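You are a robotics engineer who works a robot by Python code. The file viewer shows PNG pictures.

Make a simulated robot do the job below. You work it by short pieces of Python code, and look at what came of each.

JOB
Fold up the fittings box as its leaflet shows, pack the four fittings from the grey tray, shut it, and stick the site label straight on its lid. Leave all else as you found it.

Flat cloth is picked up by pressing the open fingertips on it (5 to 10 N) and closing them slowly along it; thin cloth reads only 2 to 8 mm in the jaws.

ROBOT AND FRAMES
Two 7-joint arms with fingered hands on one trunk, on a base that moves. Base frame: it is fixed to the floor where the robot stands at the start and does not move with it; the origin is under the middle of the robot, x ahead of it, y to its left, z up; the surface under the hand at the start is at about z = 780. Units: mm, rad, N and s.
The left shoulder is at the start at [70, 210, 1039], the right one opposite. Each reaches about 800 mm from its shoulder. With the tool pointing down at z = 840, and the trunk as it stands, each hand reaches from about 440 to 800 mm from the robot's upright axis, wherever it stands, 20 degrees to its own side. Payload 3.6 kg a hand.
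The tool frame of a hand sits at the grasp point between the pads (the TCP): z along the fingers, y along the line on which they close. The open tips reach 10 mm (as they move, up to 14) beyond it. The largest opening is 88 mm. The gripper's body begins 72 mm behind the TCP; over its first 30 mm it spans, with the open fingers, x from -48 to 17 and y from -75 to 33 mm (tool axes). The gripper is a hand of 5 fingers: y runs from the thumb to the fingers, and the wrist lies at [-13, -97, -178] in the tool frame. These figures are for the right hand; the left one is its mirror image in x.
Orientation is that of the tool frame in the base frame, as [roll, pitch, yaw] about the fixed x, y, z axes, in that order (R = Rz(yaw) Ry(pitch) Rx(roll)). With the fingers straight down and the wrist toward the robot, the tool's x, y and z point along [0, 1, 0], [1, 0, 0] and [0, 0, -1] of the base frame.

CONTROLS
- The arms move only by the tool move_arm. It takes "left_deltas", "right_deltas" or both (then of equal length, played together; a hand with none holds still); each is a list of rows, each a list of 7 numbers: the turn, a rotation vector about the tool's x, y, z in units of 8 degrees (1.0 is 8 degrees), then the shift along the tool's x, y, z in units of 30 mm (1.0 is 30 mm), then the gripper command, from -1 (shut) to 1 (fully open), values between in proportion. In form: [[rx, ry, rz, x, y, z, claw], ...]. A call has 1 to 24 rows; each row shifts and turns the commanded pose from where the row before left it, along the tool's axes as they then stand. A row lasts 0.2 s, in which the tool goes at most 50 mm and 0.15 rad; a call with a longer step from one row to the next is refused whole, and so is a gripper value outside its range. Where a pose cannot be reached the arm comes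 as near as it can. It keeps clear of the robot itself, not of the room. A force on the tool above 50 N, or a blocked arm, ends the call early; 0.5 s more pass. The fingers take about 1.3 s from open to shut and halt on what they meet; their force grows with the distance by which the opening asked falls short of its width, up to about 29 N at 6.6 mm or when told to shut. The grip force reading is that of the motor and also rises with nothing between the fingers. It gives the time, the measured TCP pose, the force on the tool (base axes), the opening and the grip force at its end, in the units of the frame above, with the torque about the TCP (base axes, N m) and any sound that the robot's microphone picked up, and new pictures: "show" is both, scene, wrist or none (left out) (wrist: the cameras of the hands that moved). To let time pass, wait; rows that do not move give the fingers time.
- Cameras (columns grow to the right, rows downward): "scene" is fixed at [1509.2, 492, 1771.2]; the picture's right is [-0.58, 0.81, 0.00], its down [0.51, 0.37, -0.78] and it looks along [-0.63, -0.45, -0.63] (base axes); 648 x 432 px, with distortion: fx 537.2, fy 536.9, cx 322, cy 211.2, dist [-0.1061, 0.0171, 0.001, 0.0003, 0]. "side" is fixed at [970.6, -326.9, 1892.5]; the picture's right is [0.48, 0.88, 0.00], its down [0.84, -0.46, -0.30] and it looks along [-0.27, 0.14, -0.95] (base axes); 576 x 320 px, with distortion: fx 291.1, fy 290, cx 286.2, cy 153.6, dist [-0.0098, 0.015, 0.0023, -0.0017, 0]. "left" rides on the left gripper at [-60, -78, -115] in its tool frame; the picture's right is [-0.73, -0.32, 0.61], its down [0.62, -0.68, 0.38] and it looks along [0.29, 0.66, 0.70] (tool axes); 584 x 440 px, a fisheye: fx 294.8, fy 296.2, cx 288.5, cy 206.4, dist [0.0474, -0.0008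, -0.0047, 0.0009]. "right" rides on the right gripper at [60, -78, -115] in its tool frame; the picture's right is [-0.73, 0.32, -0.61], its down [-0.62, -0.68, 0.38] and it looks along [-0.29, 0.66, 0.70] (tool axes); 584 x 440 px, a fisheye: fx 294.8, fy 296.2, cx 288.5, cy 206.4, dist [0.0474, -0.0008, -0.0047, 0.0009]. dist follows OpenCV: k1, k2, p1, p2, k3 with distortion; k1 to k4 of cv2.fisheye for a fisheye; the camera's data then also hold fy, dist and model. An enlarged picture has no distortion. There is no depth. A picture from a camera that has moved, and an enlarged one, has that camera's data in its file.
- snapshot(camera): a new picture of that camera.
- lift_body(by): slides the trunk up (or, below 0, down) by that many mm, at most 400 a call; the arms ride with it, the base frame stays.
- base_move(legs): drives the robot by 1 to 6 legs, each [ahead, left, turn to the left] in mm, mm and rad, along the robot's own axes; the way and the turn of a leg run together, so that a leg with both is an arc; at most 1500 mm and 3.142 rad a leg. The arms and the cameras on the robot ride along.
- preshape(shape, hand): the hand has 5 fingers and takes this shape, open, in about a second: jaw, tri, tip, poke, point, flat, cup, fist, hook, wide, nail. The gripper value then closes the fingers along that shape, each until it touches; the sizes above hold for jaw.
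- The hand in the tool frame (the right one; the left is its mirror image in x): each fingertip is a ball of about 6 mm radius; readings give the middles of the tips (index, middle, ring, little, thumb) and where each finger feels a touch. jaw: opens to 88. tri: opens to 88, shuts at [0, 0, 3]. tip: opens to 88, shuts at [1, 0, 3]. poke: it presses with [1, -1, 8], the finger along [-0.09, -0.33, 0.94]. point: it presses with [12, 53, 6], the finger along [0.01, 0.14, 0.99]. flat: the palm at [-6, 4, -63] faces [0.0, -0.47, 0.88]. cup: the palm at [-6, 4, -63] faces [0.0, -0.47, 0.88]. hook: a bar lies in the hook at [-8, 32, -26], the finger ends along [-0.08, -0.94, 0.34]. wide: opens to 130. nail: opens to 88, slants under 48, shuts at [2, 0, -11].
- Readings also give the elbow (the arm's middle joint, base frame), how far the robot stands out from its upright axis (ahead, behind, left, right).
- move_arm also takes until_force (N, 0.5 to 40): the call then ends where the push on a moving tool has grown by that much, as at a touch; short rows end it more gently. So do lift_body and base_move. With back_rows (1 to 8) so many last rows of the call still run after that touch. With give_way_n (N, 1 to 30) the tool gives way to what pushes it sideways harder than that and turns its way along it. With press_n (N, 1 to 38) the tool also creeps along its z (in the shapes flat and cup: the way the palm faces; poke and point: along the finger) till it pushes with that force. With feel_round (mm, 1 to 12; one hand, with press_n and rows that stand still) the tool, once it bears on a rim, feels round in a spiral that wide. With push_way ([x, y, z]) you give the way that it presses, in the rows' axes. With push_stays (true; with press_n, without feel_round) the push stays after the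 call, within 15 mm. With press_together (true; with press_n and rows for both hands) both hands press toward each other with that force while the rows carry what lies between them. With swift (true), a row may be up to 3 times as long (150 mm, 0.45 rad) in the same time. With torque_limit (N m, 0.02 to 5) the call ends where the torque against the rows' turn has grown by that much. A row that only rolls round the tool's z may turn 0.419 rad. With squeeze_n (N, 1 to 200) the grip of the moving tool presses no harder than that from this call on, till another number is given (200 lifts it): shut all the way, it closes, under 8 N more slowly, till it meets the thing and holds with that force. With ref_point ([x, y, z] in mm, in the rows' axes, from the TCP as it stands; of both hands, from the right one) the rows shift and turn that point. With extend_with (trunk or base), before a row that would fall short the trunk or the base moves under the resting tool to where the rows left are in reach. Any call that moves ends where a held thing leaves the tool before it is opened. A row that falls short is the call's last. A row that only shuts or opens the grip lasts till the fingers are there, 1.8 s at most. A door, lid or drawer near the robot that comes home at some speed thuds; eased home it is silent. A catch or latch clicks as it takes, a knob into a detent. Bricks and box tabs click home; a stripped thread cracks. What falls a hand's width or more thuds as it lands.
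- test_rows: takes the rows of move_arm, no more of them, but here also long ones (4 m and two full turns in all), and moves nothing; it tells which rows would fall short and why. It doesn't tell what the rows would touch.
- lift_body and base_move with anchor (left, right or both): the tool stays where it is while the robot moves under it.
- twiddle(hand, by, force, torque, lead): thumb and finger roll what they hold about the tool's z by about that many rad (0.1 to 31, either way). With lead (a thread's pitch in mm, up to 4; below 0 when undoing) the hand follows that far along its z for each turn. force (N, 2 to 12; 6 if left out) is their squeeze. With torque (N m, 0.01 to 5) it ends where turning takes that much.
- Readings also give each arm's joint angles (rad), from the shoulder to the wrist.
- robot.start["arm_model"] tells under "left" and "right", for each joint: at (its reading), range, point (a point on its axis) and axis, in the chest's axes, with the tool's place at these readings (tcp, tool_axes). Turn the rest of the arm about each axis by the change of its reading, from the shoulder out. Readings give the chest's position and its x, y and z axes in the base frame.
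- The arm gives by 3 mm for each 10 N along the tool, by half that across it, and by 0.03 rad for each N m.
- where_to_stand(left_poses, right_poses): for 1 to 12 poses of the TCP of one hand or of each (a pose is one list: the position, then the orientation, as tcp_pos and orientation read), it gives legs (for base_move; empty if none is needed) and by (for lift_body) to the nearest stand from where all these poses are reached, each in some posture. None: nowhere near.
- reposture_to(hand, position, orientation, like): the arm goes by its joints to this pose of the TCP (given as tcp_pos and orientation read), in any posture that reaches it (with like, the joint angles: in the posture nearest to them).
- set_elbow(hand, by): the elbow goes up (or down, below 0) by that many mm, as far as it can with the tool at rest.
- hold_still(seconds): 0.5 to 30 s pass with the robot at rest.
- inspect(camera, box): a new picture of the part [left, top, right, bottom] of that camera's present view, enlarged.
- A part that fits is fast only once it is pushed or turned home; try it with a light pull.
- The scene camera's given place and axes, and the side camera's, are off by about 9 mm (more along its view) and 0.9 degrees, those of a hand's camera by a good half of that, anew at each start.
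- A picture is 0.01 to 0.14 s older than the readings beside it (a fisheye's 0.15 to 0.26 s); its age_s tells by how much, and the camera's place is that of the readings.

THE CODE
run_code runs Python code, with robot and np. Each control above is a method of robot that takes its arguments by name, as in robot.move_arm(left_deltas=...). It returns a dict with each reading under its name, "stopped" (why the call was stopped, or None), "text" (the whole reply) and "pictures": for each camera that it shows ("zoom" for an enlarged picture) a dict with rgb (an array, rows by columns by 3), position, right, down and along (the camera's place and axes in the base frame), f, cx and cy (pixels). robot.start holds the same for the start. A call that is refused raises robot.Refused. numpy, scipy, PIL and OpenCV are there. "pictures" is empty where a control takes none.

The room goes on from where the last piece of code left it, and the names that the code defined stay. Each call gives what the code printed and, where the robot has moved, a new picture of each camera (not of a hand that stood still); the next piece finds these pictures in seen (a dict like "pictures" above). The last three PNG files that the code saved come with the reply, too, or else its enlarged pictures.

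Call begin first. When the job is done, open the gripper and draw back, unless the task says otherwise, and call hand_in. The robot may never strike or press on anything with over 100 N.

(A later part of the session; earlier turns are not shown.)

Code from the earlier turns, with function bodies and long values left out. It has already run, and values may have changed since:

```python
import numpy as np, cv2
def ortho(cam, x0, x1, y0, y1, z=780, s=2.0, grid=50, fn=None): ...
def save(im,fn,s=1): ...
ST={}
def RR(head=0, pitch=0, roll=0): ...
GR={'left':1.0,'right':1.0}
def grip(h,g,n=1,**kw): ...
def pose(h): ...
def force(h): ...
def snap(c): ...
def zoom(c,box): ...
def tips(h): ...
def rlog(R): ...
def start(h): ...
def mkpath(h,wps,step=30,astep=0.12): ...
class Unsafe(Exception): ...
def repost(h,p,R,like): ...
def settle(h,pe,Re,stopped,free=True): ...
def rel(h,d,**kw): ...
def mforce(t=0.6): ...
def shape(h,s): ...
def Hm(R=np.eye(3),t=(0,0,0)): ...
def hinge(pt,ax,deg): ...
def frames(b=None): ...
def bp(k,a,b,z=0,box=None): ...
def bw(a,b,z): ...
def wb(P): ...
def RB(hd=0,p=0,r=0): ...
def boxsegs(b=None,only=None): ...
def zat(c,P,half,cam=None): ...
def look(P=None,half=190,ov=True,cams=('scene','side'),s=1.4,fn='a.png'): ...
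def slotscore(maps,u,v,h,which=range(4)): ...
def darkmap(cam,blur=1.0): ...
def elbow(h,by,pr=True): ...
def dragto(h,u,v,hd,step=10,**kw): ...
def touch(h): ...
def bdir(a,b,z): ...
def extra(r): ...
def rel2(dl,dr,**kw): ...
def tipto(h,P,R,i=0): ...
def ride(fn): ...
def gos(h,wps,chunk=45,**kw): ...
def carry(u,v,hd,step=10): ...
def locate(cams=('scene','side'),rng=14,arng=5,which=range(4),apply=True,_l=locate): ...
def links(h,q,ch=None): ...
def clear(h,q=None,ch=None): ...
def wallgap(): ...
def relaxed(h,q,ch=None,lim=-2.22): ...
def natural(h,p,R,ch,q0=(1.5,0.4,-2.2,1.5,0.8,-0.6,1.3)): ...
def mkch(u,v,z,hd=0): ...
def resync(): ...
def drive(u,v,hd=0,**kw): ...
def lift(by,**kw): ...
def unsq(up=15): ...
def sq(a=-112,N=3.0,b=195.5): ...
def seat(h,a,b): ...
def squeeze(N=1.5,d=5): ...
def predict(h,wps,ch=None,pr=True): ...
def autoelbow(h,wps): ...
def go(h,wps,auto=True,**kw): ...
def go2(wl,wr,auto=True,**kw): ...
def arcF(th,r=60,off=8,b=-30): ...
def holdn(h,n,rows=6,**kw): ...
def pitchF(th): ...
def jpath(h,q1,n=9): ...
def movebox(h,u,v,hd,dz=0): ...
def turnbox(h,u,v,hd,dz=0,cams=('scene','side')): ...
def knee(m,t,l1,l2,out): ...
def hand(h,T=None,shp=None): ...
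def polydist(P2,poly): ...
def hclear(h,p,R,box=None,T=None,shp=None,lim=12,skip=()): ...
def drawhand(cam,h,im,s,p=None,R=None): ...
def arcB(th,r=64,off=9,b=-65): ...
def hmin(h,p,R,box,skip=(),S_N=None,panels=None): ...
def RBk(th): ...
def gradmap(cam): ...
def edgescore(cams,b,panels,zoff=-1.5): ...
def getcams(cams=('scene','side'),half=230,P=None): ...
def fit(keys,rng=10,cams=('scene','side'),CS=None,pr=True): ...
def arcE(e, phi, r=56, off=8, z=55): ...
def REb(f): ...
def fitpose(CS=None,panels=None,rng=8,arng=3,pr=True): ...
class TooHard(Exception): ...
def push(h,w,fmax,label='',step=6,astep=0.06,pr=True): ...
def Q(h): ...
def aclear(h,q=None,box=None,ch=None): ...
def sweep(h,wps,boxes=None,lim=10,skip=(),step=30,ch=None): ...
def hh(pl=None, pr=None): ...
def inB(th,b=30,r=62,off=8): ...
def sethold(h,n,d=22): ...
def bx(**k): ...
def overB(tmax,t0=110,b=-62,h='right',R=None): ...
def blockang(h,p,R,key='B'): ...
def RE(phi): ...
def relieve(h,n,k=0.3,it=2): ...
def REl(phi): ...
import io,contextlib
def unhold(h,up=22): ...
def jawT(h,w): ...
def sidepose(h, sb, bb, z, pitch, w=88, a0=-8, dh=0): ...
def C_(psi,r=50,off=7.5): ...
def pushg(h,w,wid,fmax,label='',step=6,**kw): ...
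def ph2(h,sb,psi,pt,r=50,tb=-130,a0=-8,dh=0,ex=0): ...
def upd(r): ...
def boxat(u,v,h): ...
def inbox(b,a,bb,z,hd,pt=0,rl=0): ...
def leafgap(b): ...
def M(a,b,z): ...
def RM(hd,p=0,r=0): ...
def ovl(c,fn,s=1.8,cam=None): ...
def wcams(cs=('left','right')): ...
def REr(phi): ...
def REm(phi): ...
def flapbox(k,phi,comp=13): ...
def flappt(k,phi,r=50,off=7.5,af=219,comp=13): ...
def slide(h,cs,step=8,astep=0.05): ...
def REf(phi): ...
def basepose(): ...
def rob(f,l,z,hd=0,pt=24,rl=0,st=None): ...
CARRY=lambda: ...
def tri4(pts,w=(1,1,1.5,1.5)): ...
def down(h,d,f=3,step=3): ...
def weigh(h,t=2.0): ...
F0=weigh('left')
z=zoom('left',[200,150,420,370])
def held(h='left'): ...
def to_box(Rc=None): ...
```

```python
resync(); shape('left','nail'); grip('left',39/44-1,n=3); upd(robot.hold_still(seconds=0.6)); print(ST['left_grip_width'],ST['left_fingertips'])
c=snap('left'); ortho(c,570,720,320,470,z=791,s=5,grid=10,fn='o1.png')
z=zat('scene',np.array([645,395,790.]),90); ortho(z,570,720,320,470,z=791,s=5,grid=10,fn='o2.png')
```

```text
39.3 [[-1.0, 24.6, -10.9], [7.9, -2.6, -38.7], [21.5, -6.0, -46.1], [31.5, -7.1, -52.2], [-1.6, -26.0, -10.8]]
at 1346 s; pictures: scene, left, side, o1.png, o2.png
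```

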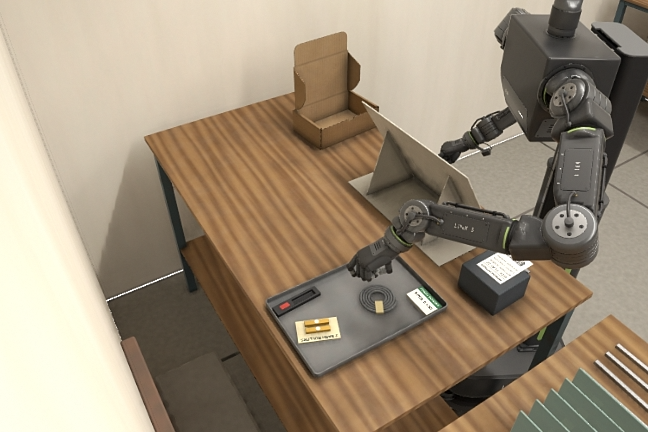

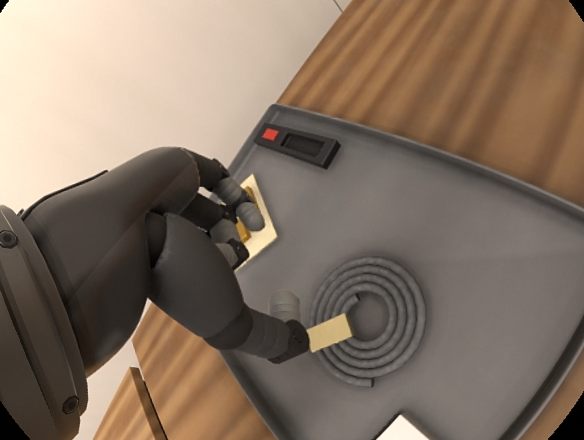

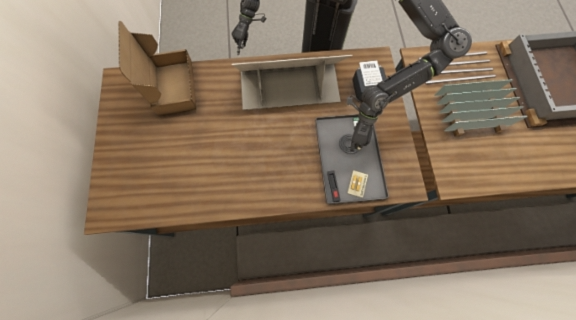

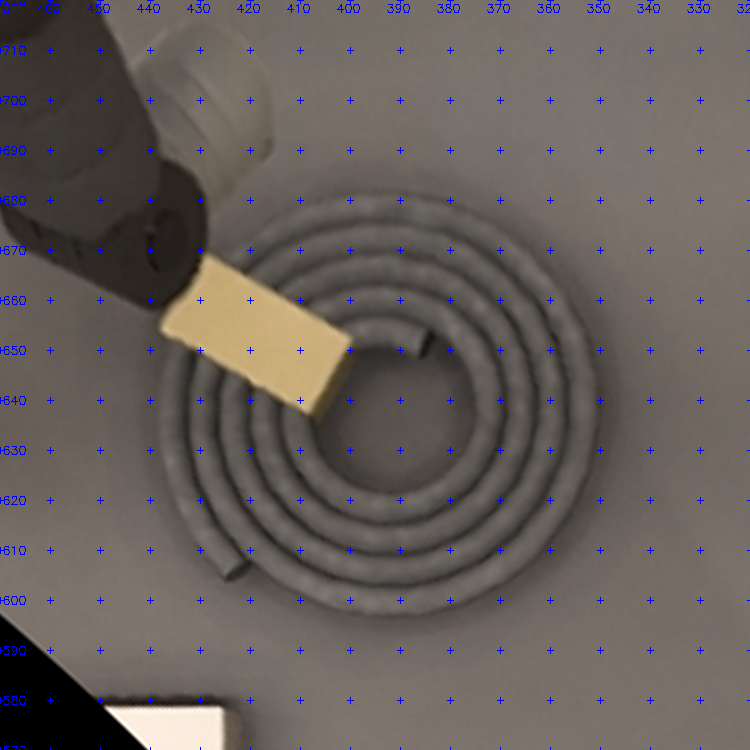

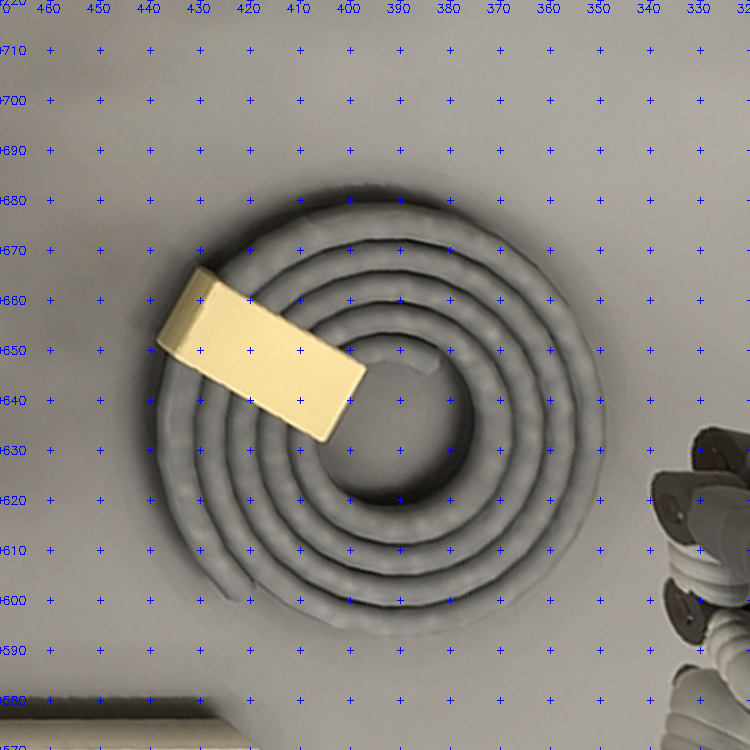

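```python
Rg=RR(-35,0,0); Pc=np.array([638.5,393,0])+Rg@np.array([1.3,29.5,0])
go('left',[(Pc+[0,0,840],Rg),(Pc+[0,0,800],Rg)],quiet=True,auto=False,step=12)
down('left',26,step=2)
z=zoom('left',[200,150,400,350]); save(z['rgb'],'z2.png',1.2)
z=zat('scene',np.array([650,385,800.]),75); save(z['rgb'],'z0.png',1.3)
```

```text
down stopped in row 12 (left hand): the force on the tool changed by as much as was asked; the commanded pose now lies on the row's line, as far along as the tool got tcp [662.7 377.5 779.4] F [-0.3  0.3  1.7] tipz [789.3 818.1 825.4 831.5 790.1] [[-3.5, 23.4, -4.1], None, None, None, None]
at 1350 s; pictures: scene, left, side, z2.png, z0.png
```

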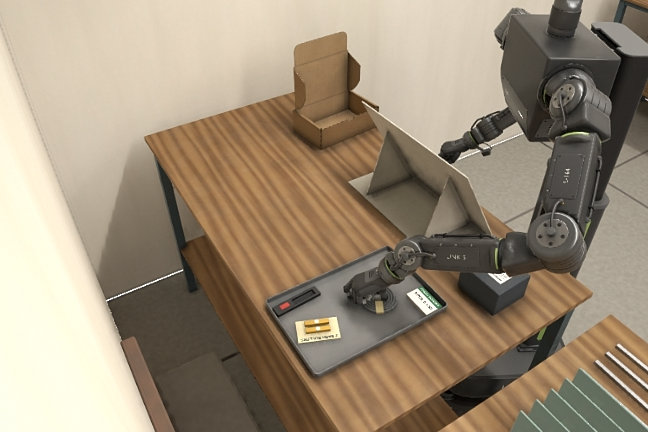

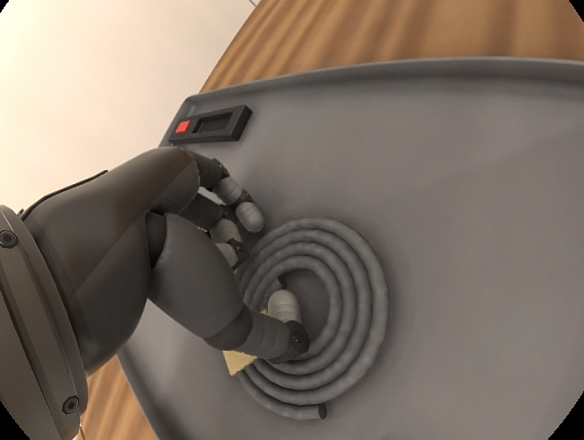

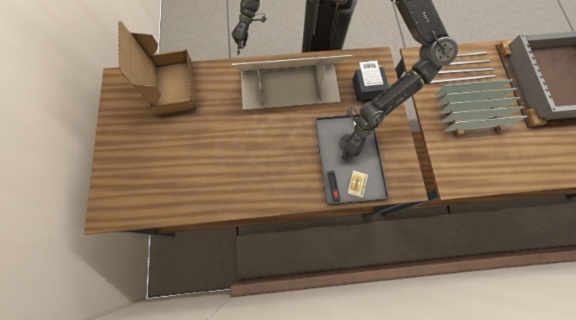

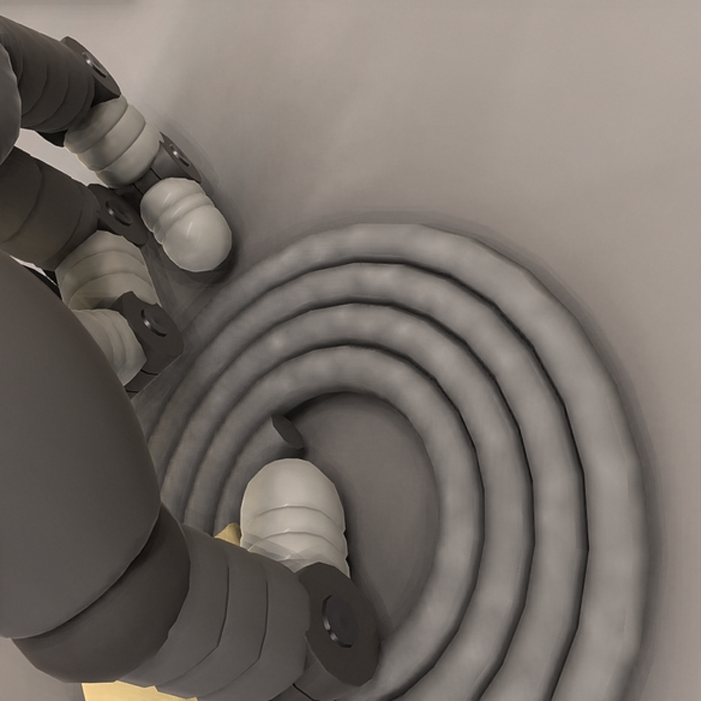

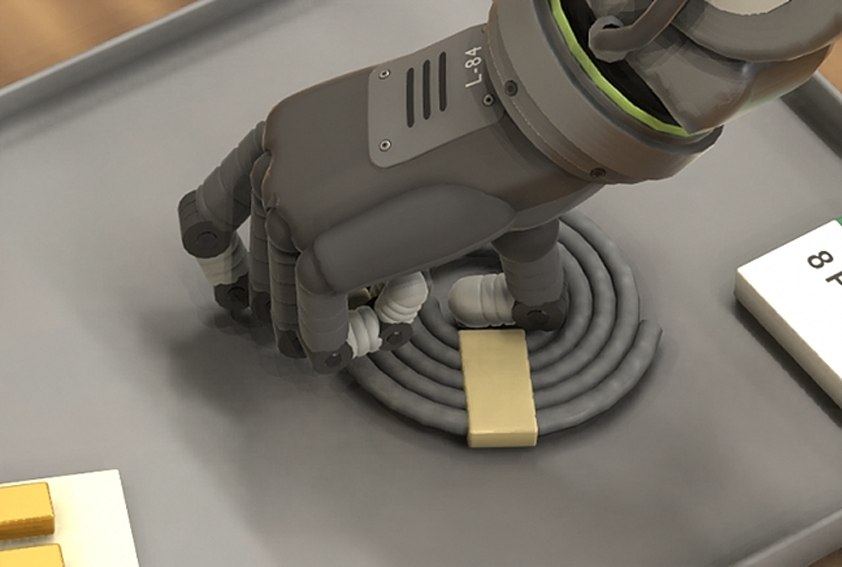

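```python
def nailshut(h='left',sq=6,pr=3):
    upd(robot.move_arm(**{h+'_deltas':[[0,0,0,0,0,0,GR[h]]]*3},press_n=pr))
    upd(robot.move_arm(**{h+'_deltas':[[0,0,0,0,0,0,-1]]*6},press_n=pr,squeeze_n=sq)); GR[h]=-1; resync()
    print('shut',ST[h+'_grip_width'],ST[h+'_gripper_force'],ST.get(h+'_touch'),ST[h+'_fingertips'][0],ST[h+'_fingertips'][4],force(h),pose(h)[0])
nailshut()
rel('left',(0,0,12),step=4,quiet=True,auto=False); held()
z=zat('scene',np.array([650,385,805.]),75); save(z['rgb'],'z0.png',1.3)
z=zoom('left',[200,150,400,350]); save(z['rgb'],'z2.png',1.2)
```

```text
shut 25.7 4.8 [[-2.5, 12.9, -7.4], None, None, None, [-1.6, -17.3, -8.6]] [-2.2, 18.5, -10.6] [-2.3, -21.8, -11.0] [-0.87  0.49  3.6 ] [662.98 375.86 779.7 ]
held 23.6 5.1 [[0.3, 14.7, -5.7], None, None, None, [0.4, -16.3, -9.6]] None
at 1354 s; pictures: scene, left, side, z0.png, z2.png
```

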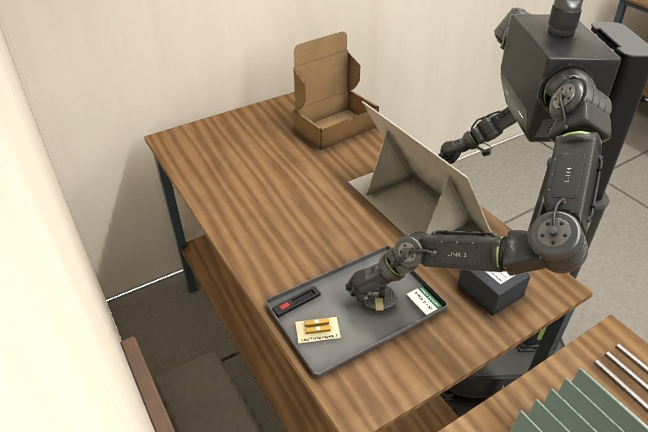

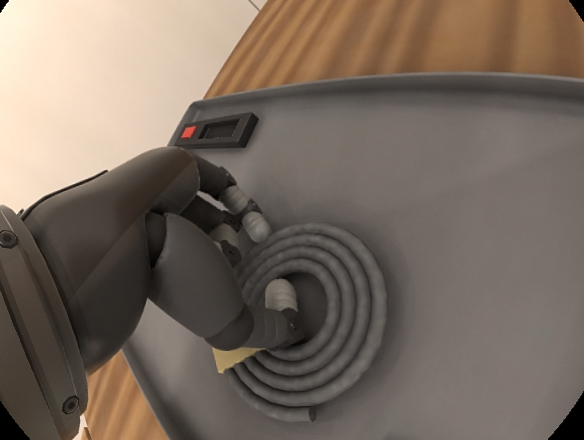

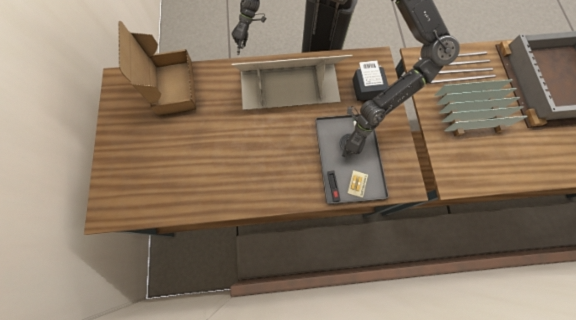

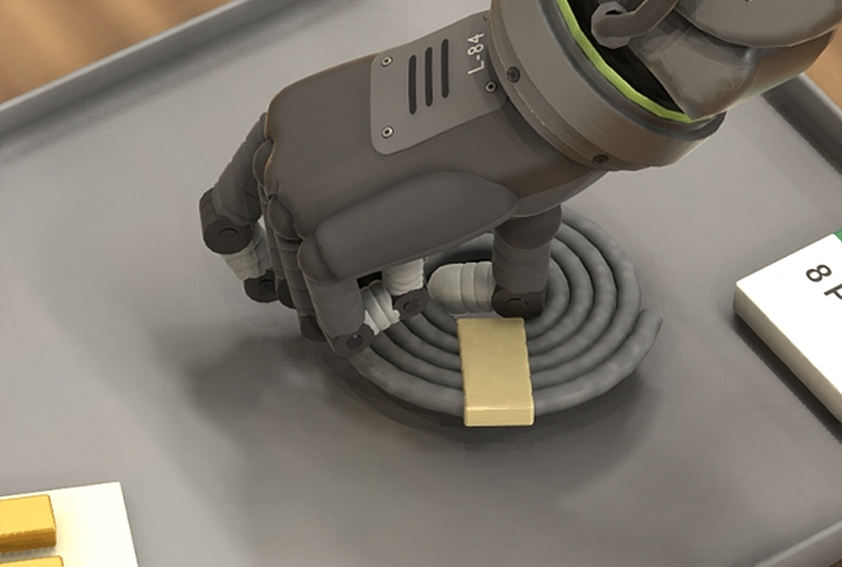

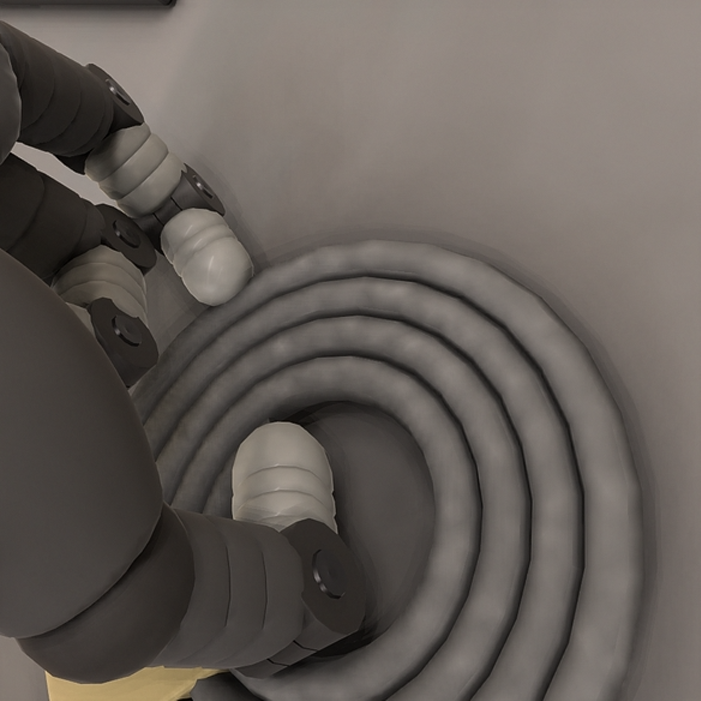

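```python
rel('left',(0,0,10),step=4,quiet=True,auto=False); held()
p,R=pose('left')
go('left',[(p+[25,0,0],R),(p+[0,-20,8],R),(p+[0,0,0],R)],step=25,quiet=True,auto=False); held()
upd(robot.hold_still(seconds=6)); held()
z=zoom('left',[200,150,400,350]); save(z['rgb'],'z2.png',1.2)
```

```text
held 23.6 5.8 [[-0.3, 13.6, -5.9], None, None, None, [-0.3, -16.2, -9.4]] None
held 23.6 5.8 [[-0.8, 14.0, -6.1], None, None, None, [0.8, -16.1, -8.4]] None
held 23.6 6.1 [[-0.6, 13.7, -5.5], None, None, None, [0.0, -16.5, -9.6]] None
at 1362 s; pictures: scene, left, side, z2.png
```

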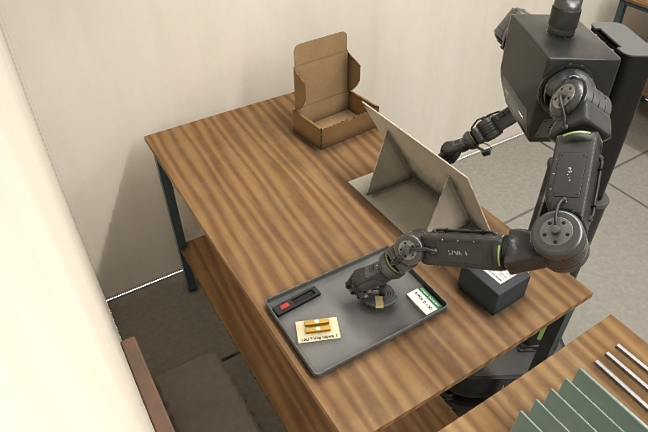

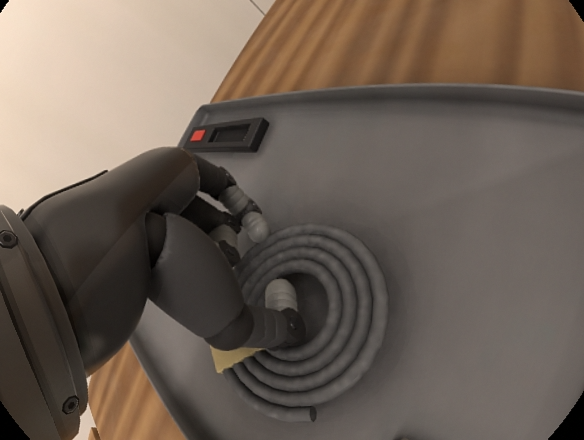

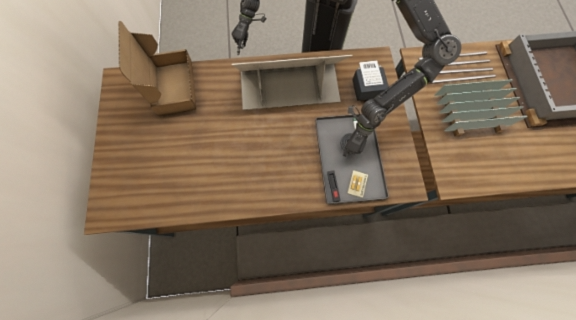

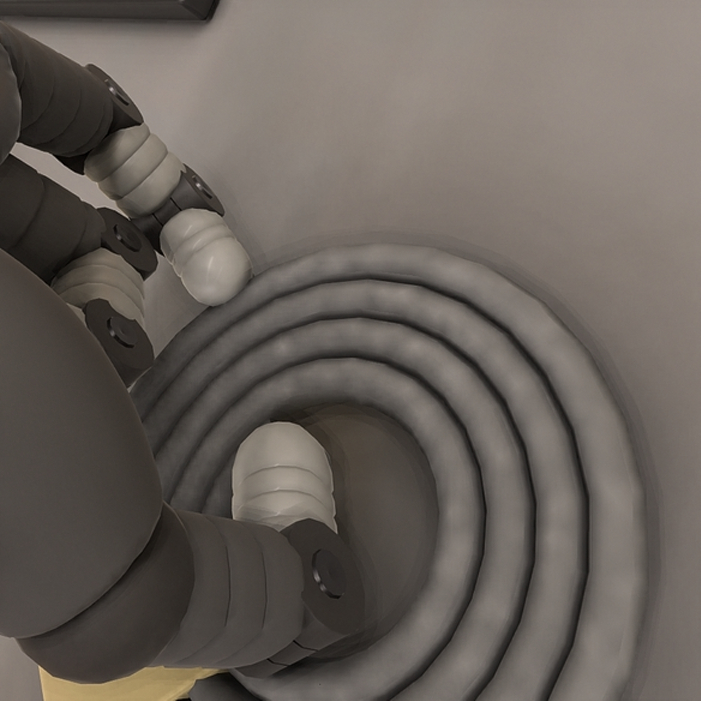

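```python
CARRY=lambda: (np.array([basepose()[0]+520,basepose()[1]+185,925.]),RR(-35,0,0))
def to_box(Rc=None):
    p,R=pose('left'); c=CARRY(); Rc=R if Rc is None else Rc
    go('left',[(np.array([p[0],p[1],850.]),R)],quiet=True,auto=False,step=8); held()
    W=[(np.array([max(p[0]-20,620),480,900.]),Rc),(c[0],Rc)]
    go('left',W,quiet=True,auto=False,step=15,astep=0.06); held(); print(Q('left'),clear('left'))
    drive(-400,344,-30); held()
    drive(-400,-140,-30); held()
to_box(RR(-35,0,0))
```

```text
held 23.6 6.0 [[-0.2, 13.2, -6.2], None, None, None, [-0.1, -16.6, -8.8]] None
held 23.6 5.7 [[0.2, 14.2, -5.0], None, None, None, [-0.6, -15.5, -9.2]] None
[0.51, 1.86, -1.17, 2.2, 0.75, -0.37, 0.92] {'leaf': 127, 'wall': 1165, 'table': 231}
base T [-391.72  342.85] hd -29.6 None {'leaf': 202, 'wall': 1162, 'table': 247} {'leaf': 644, 'wall': 670, 'table': 623} 694
held 24.0 5.5 [[-0.7, 14.8, -6.9], None, None, None, [0.5, -14.9, -9.1]] None
base T [-399.   -147.04] hd -29.6 None {'leaf': 170, 'wall': 679, 'table': 252} {'leaf': 791, 'wall': 185, 'table': 631} 205
held 24.0 5.8 [[-0.1, 13.7, -8.0], None, None, None, [0.0, -15.4, -8.3]] None
at 1373 s; pictures: scene, right, left, side
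```

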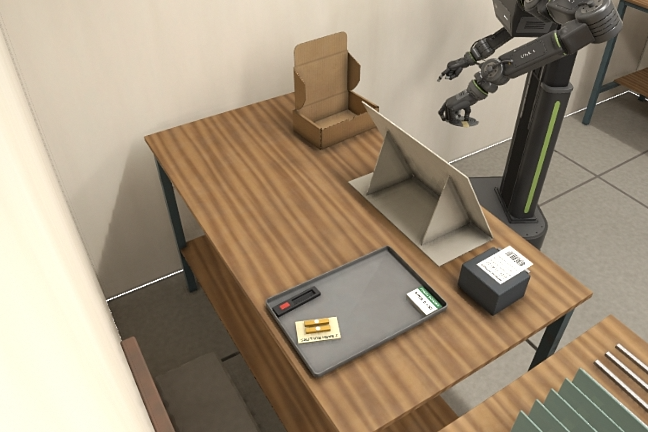

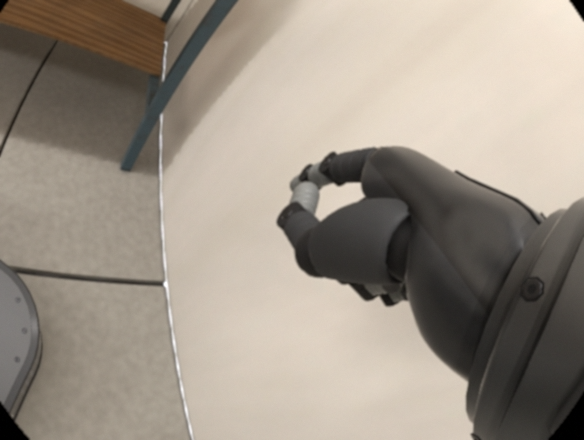

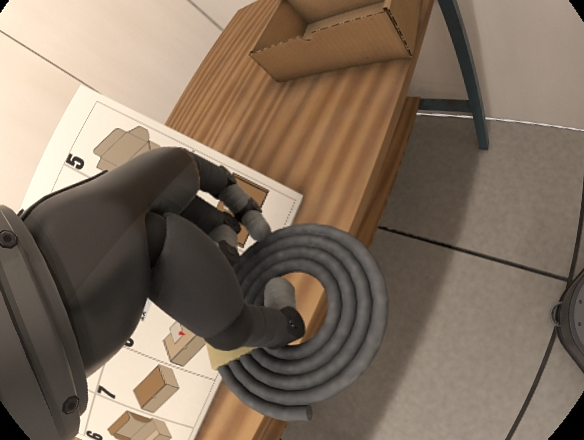

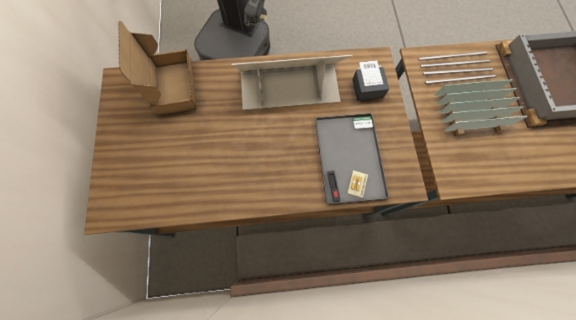

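```python
def approach_box(st=(-250,-150,-30)):
    p,R=pose('left')
    go('left',[(np.array([125,-160,925.]),R)],quiet=True,auto=False,step=15); held()
    drive(*st); held()
    CS=getcams(); fitpose(CS,rng=4,arng=2)
approach_box()
Rp=RB(42,0,0); Pt=bw(3,35,0)-Rp@np.array([-1,-30,0])
W=[(Pt+[0,0,125]+bdir(-40,-25,0),Rp),(Pt+[0,0,110],Rp),(Pt+[0,0,15],Rp)]
sweep('left',W,lim=22)
```

```text
held 23.9 6.0 [[-0.5, 13.5, -6.3], None, None, None, [0.3, -14.6, -7.3]] None
base T [-253.47 -148.93] hd -29.3 None {'leaf': 111, 'wall': 539, 'table': 230} {'leaf': 662, 'wall': 181, 'table': 477} 202
held 23.9 6.3 [[-1.4, 14.8, -6.0], None, None, None, [-0.4, -15.1, -8.4]] None
pose [ 309.47 -321.06  -83.39] [np.float64(69.3), np.float64(69.3), np.float64(69.3)]
0 [0.9, 0.66, -1.07, 1.63, 0.67, -1.12, 0.69] e0.000 [123, 404, 211] (123, 'fR') {}
1 [0.96, 0.52, -1.09, 1.37, 0.68, -1.04, 0.6] e0.000 [125, 367, 196] (84, 'tuck') {'Im/lid': 12, 'Ip/lid': 12, 'Lp/fL': 13, 'Lm/fL': 13, 'palm/fL': 17, 'Rp/fL': 17, 'Rm/fL': 17, 'Im/fL': 21, 'Ip/fL': 21}
2 [0.86, 0.42, -1.14, 1.12, 0.61, -0.81, 0.57] e0.000 [116, 367, 101] (70, 'F') {'Im/lid': 13, 'Ip/lid': 13, 'Lp/fL': 14, 'Lm/fL': 14, 'palm/fL': 17, 'Rp/fL': 18, 'Rm/fL': 18, 'Im/fL': 21, 'Ip/fL': 21, 'Rp/iL': 15, 'Rm/iL': 15, 'Rp/rL': 18, 'Rm/rL': 18, 'Lp/rL': 12, 'Lm/rL': 12, 'Lp/iL': 10, 'Lm/iL': 10, 'Im/B': 13, 'Ip/B': 13, 'Lp/eBL': 17, 'Lm/eBL': 17, 'Lp/sL': 19, 'Lm/sL': 19, 'Im/iL': 21, 'Ip/iL': 21, 'palm/rL': 18, 'palm/iL': 18, 'Id/bot': 19, 'Td/bot': 19, 'Td/table': 22}
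at 1379 s; pictures: scene, right, left, side, 1862_zoom.png, 1864_zoom.png
```

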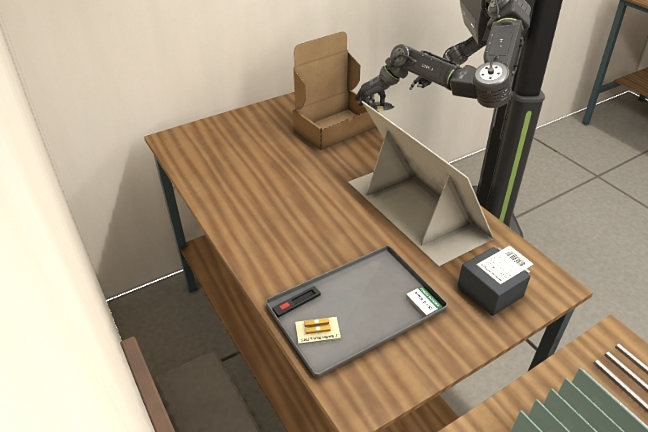

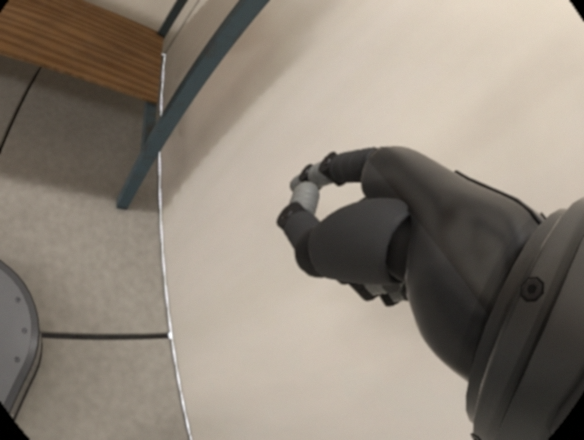

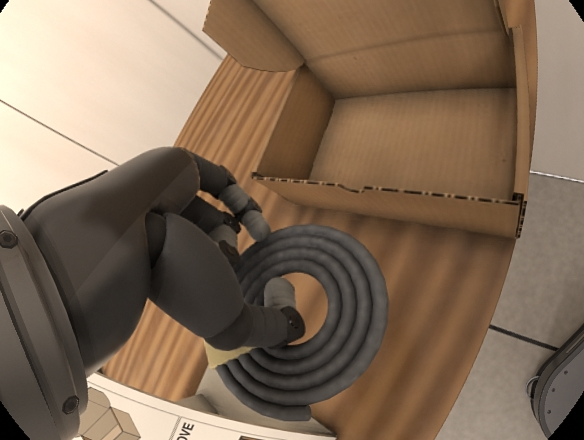

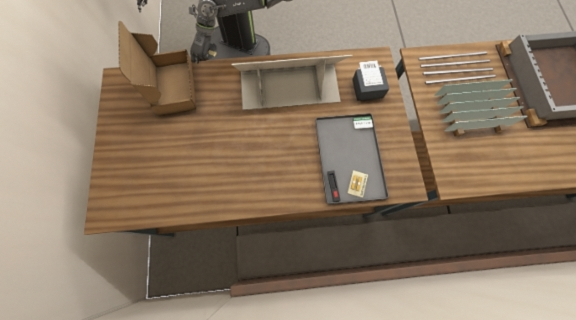

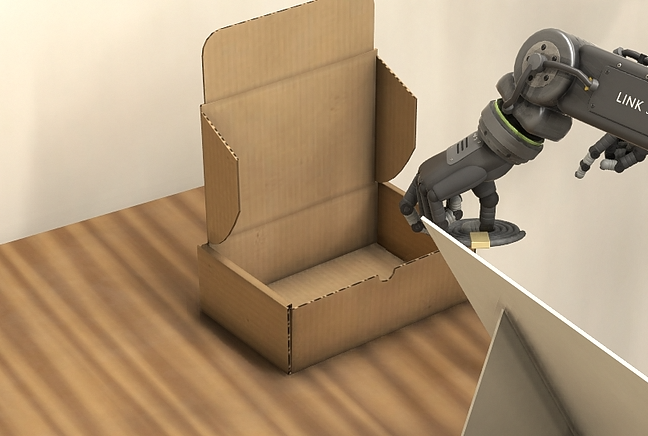

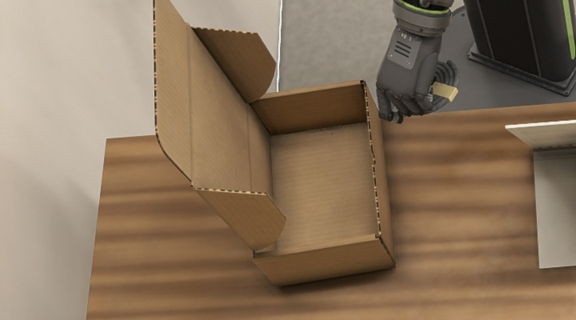

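```python
Pt=bw(0,33,0)-Rp@np.array([-1,-30,0])
W=[(Pt+[0,0,125]+bdir(-40,-25,0),Rp),(Pt+[0,0,110],Rp),(Pt+[0,0,15],Rp)]
go('left',W,quiet=True,auto=False,step=12,astep=0.06); held()
down('left',24,f=2,step=2)
rel('left',(0,0,1),quiet=True,auto=False)
grip('left',38/44-1,n=4); resync()
rel('left',(0,0,20),step=4,quiet=True,auto=False)
go('left',[W[1],(Pt+[0,0,135]+bdir(-110,-70,0),Rp)],quiet=True,auto=False,step=18)
look(bw(0,0,40),half=150,ov=False)
```

```text
held 23.9 5.9 [[-1.8, 14.1, -5.7], None, None, None, [-1.1, -14.7, -7.4]] None
down stopped in row 12 (left hand): the force on the tool changed by as much as was asked; the commanded pose now lies on the row's line, as far along as the tool got tcp [ 364.9 -336.9  780.2] F [ 0.9 -0.   0.8] tipz [790.7 829.4 834.4 839.4 791.8] [[-0.9, 14.3, -7.2], None, None, None, [0.0, -15.4, -7.5]]
at 1395 s; pictures: scene, left, side, a.png
```

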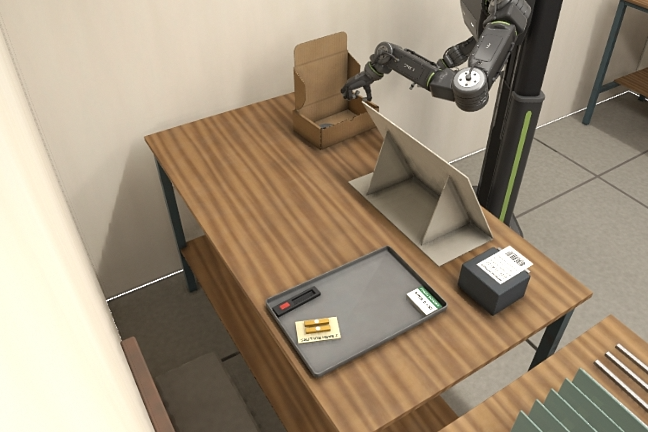

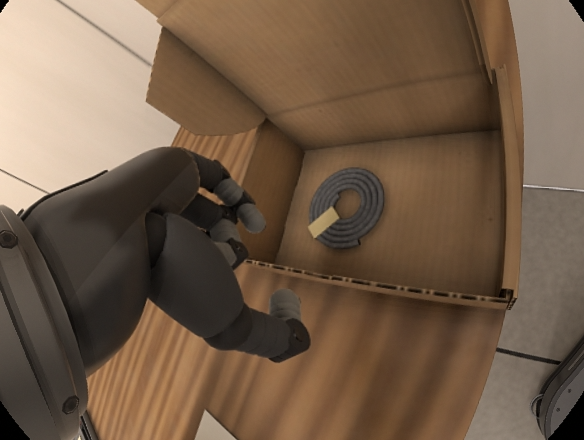

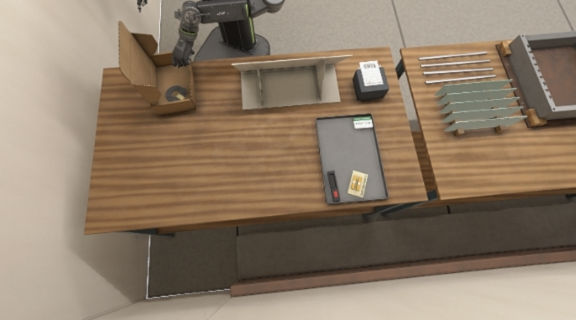

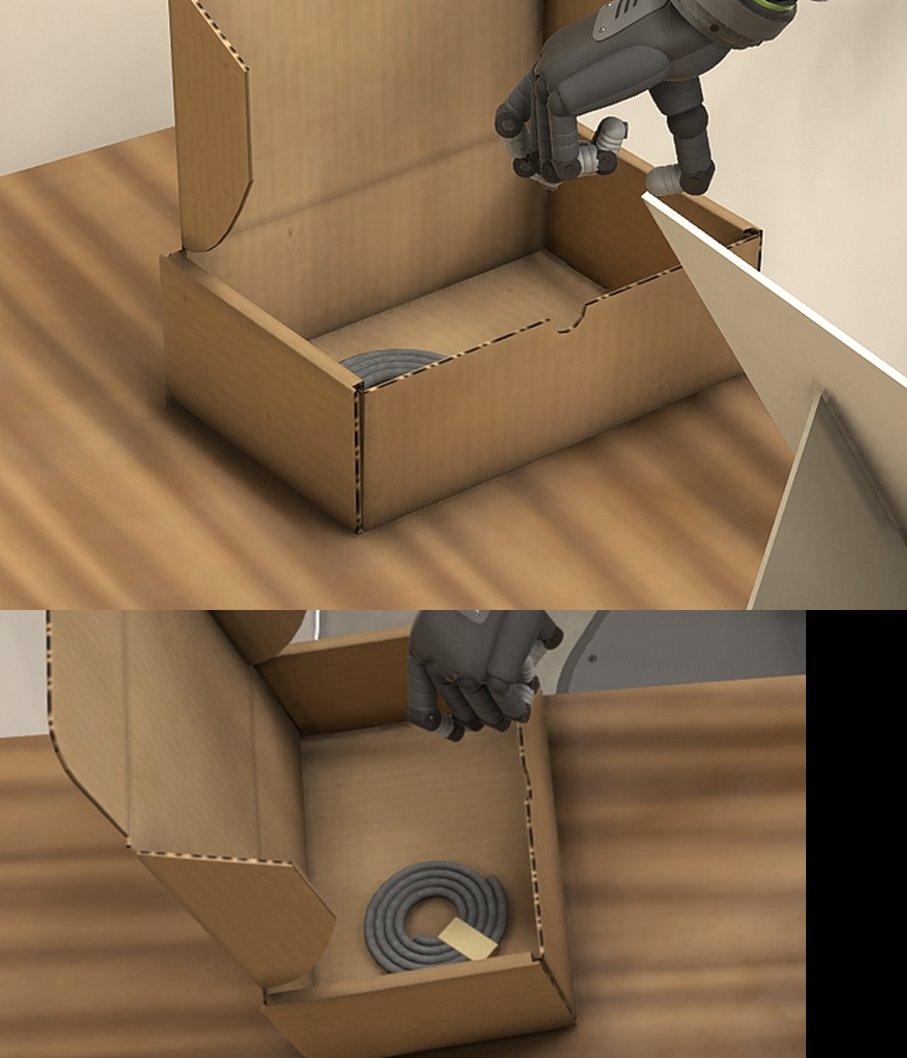

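```python
def to_tray(u=60):
    drive(-400,-140,-30)
    go('left',[CARRY()],quiet=True,auto=False); print(Q('left'))
    drive(-400,344,-30); drive(-60,344,-30); drive(u,344,-30)
to_tray()
shape('left','tri'); grip('left',70/44-1,n=3)
Rg=RR(-22,0,0); Pc=np.array([802,393,0.])
go('left',[(np.array([720,470,900.]),Rg),(Pc+[0,0,845],Rg)],quiet=True,auto=False,step=20); upd(robot.hold_still(seconds=0.6)); print(Q('left'),clear('left'),ST['left_fingertips'])
c=snap('left'); ortho(c,730,880,325,475,z=795,s=5,grid=10,fn='o1.png')
```

```text
base T [-401.9  -140.66] hd -29.5 None {'leaf': 235, 'wall': 480, 'table': 236} {'leaf': 788, 'wall': 188, 'table': 629} 209
[0.42, 1.86, -1.1, 2.2, 0.69, -0.35, 0.98]
base T [-394.86  348.03] hd -29.3 None {'leaf': 208, 'wall': 1170, 'table': 249} {'leaf': 644, 'wall': 677, 'table': 624} 700
base T [-60.5  345.04] hd -29.2 None {'leaf': 114, 'wall': 1166, 'table': 229} {'leaf': 314, 'wall': 672, 'table': 288} 696
base T [ 57.73 345.18] hd -29.5 None {'leaf': 126, 'wall': 1165, 'table': 229} {'leaf': 199, 'wall': 671, 'table': 167} 697
[0.76, 0.84, -0.85, 1.14, 0.85, -0.8, 0.39] {'leaf': 127, 'wall': 1077, 'table': 150} [[-7.0, 40.7, 4.4], [7.9, 41.1, 4.0], [21.2, -5.9, -45.4], [31.2, -7.4, -51.5], [-0.2, -41.8, 3.2]]
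at 1415 s; pictures: scene, right, left, side, o1.png
```

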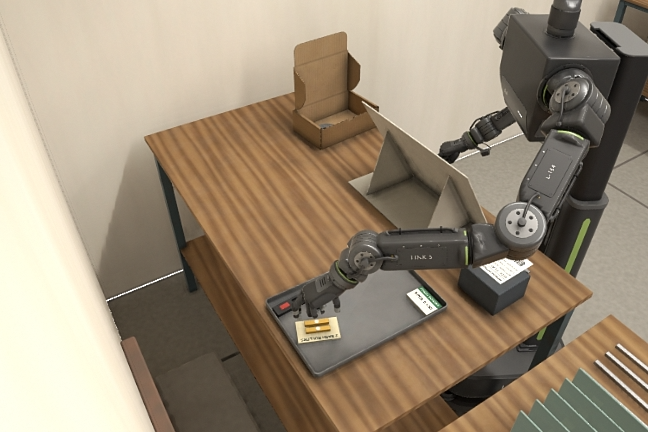

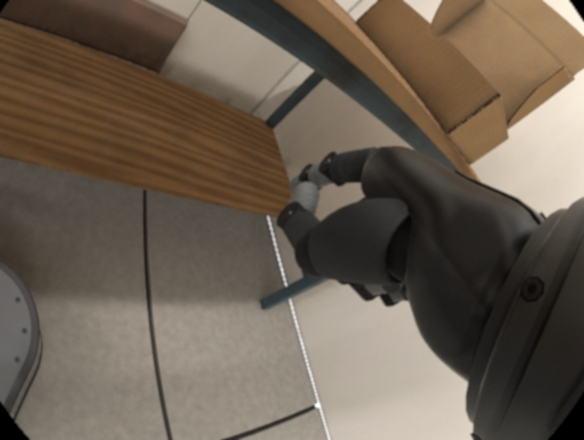

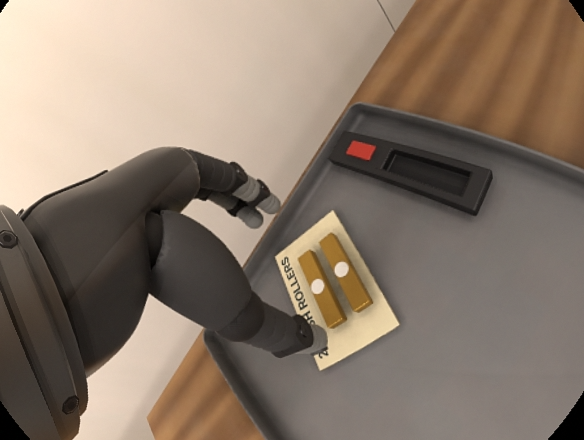

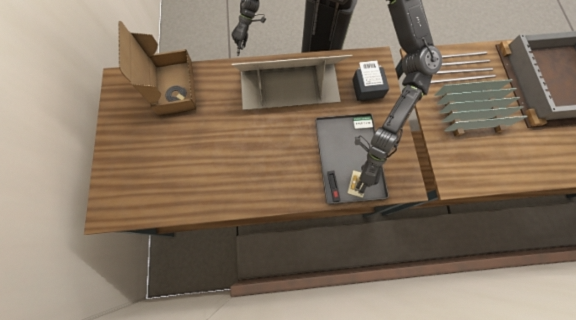

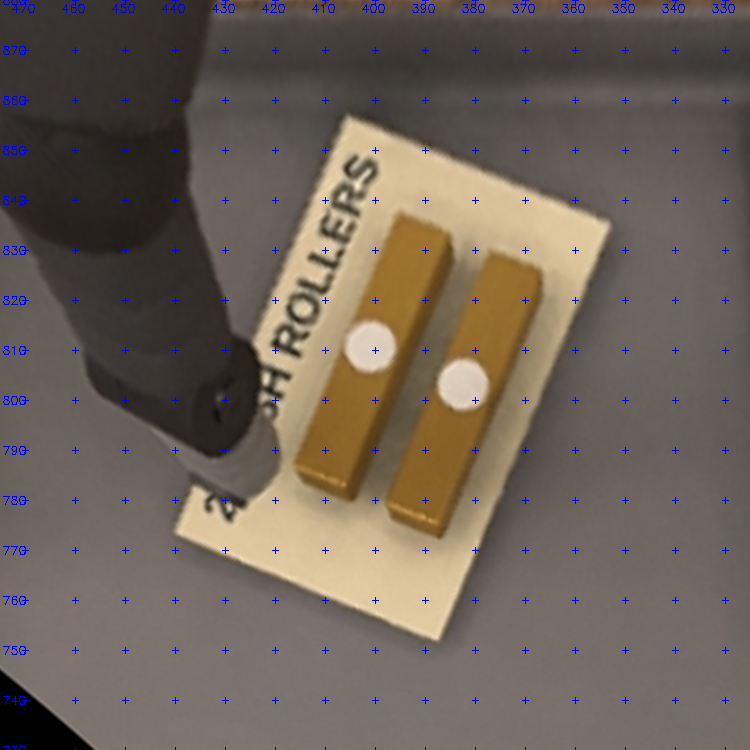

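```python
Pc=np.array([803.5,392,0.]); Rg=RR(-22.5,0,0)
go('left',[(Pc+[0,0,815],Rg)],quiet=True,auto=False,step=8)
down('left',24,f=2.5,step=2)
rel('left',(0,0,1),quiet=True,auto=False)
grip('left',-1,n=5,squeeze_n=14); resync(); held(); print(ST['left_fingertips'])
rel('left',(0,0,22),step=4,quiet=True,auto=False); held()
print(weigh('left')-F0); held()
z=zat('scene',np.array([803,392,815.]),75); save(z['rgb'],'z0.png',1.3)
z=zoom('left',[200,130,400,330]); save(z['rgb'],'z2.png',1.2)
```

```text
down stopped in row 12 (left hand): the force on the tool changed by as much as was asked; the commanded pose now lies on the row's line, as far along as the tool got tcp [803.7 392.4 798.6] F [ 0.6  0.8 -0.1] tipz [794.2 795.1 844.  850.1 795.4] [None, [10.9, 42.2, 10.0], None, None, None]
held 43.9 13.6 [[-6.6, 24.4, 4.8], [6.1, 22.9, 2.7], None, None, [0.1, -30.8, 3.2]] None
[[-6.8, 26.8, 4.2], [7.3, 26.8, 3.7], [20.4, -5.6, -51.7], [29.9, -6.1, -56.6], [-0.1, -30.6, 2.9]]
held 42.6 13.6 [[-6.9, 22.8, 3.9], [6.7, 21.8, 3.4], None, None, [1.3, -31.8, 6.3]] None
[-0.02 -0.04 -0.38]
held 42.6 14.0 [[-6.6, 22.9, 3.6], [7.3, 22.8, 3.2], None, None, [2.0, -32.4, 6.8]] None
at 1426 s; pictures: scene, left, side, z0.png, z2.png
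```

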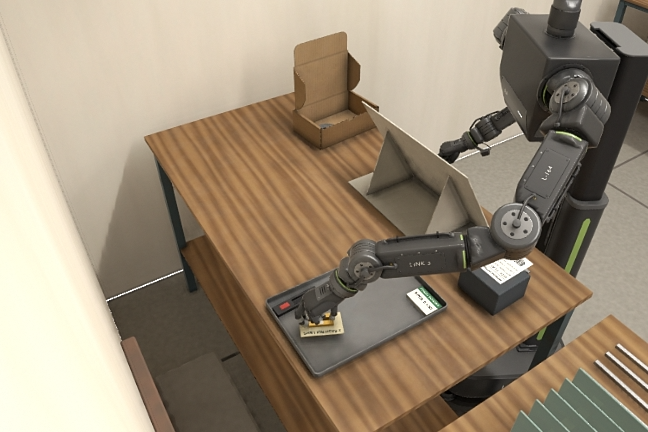

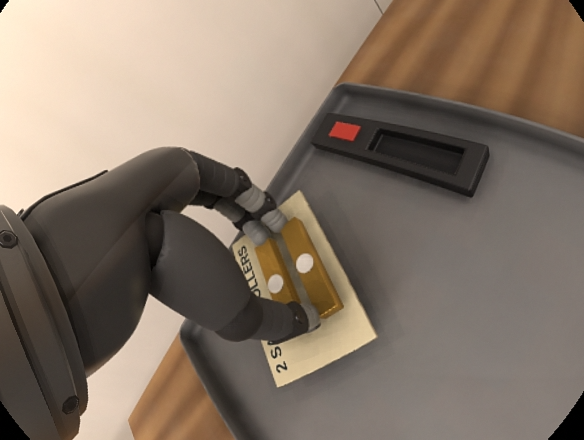

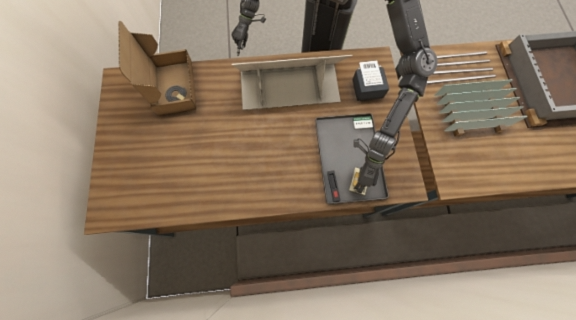

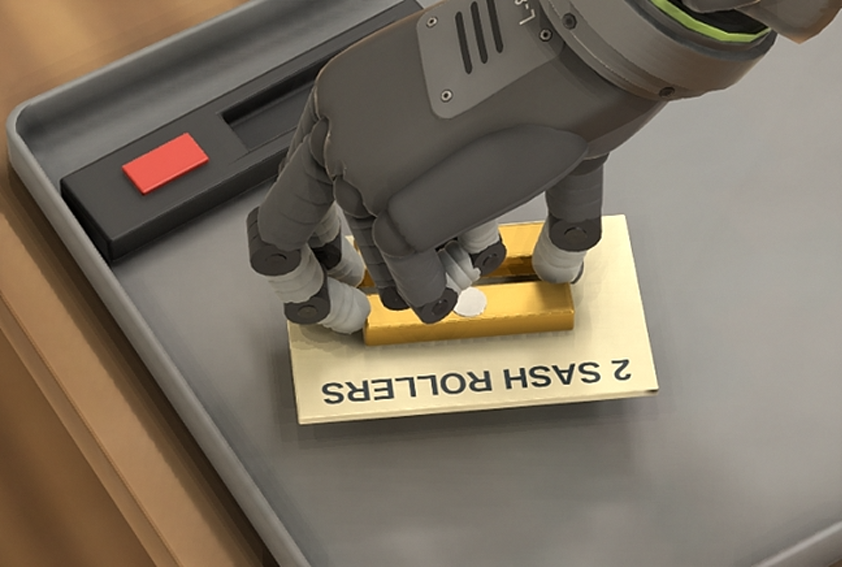

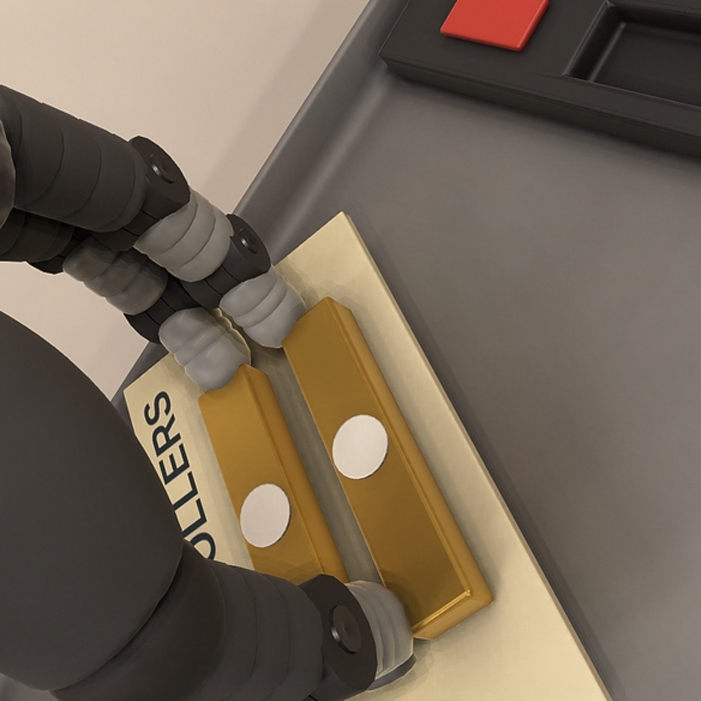

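```python
grip('left',-1,n=2,squeeze_n=10); resync(); held()
p,R=pose('left')
go('left',[(p+[-25,0,0],R),(p+[-25,20,8],R),(p+[-30,0,0],R)],step=25,quiet=True,auto=False); held()
upd(robot.hold_still(seconds=8)); held(); print(ST['left_fingertips'])
z=zoom('left',[200,130,400,330]); save(z['rgb'],'z2.png',1.2)
```

```text
held 43.1 10.4 [[-7.3, 22.7, 4.0], [7.2, 22.2, 2.8], None, None, [0.1, -32.2, 7.7]] None
held 42.9 9.4 [[-7.1, 22.4, 3.9], [7.8, 22.0, 3.1], None, None, [2.3, -31.9, 7.8]] None
held 43.2 10.8 [[-5.6, 21.7, 3.6], [7.5, 22.0, 3.3], None, None, [2.2, -32.5, 8.0]] None
[[-6.5, 26.3, 4.3], [6.2, 25.6, 2.9], [21.1, -4.0, -54.7], [31.6, -5.4, -59.8], [-1.1, -31.4, 2.6]]
at 1436 s; pictures: scene, left, side, z2.png
```

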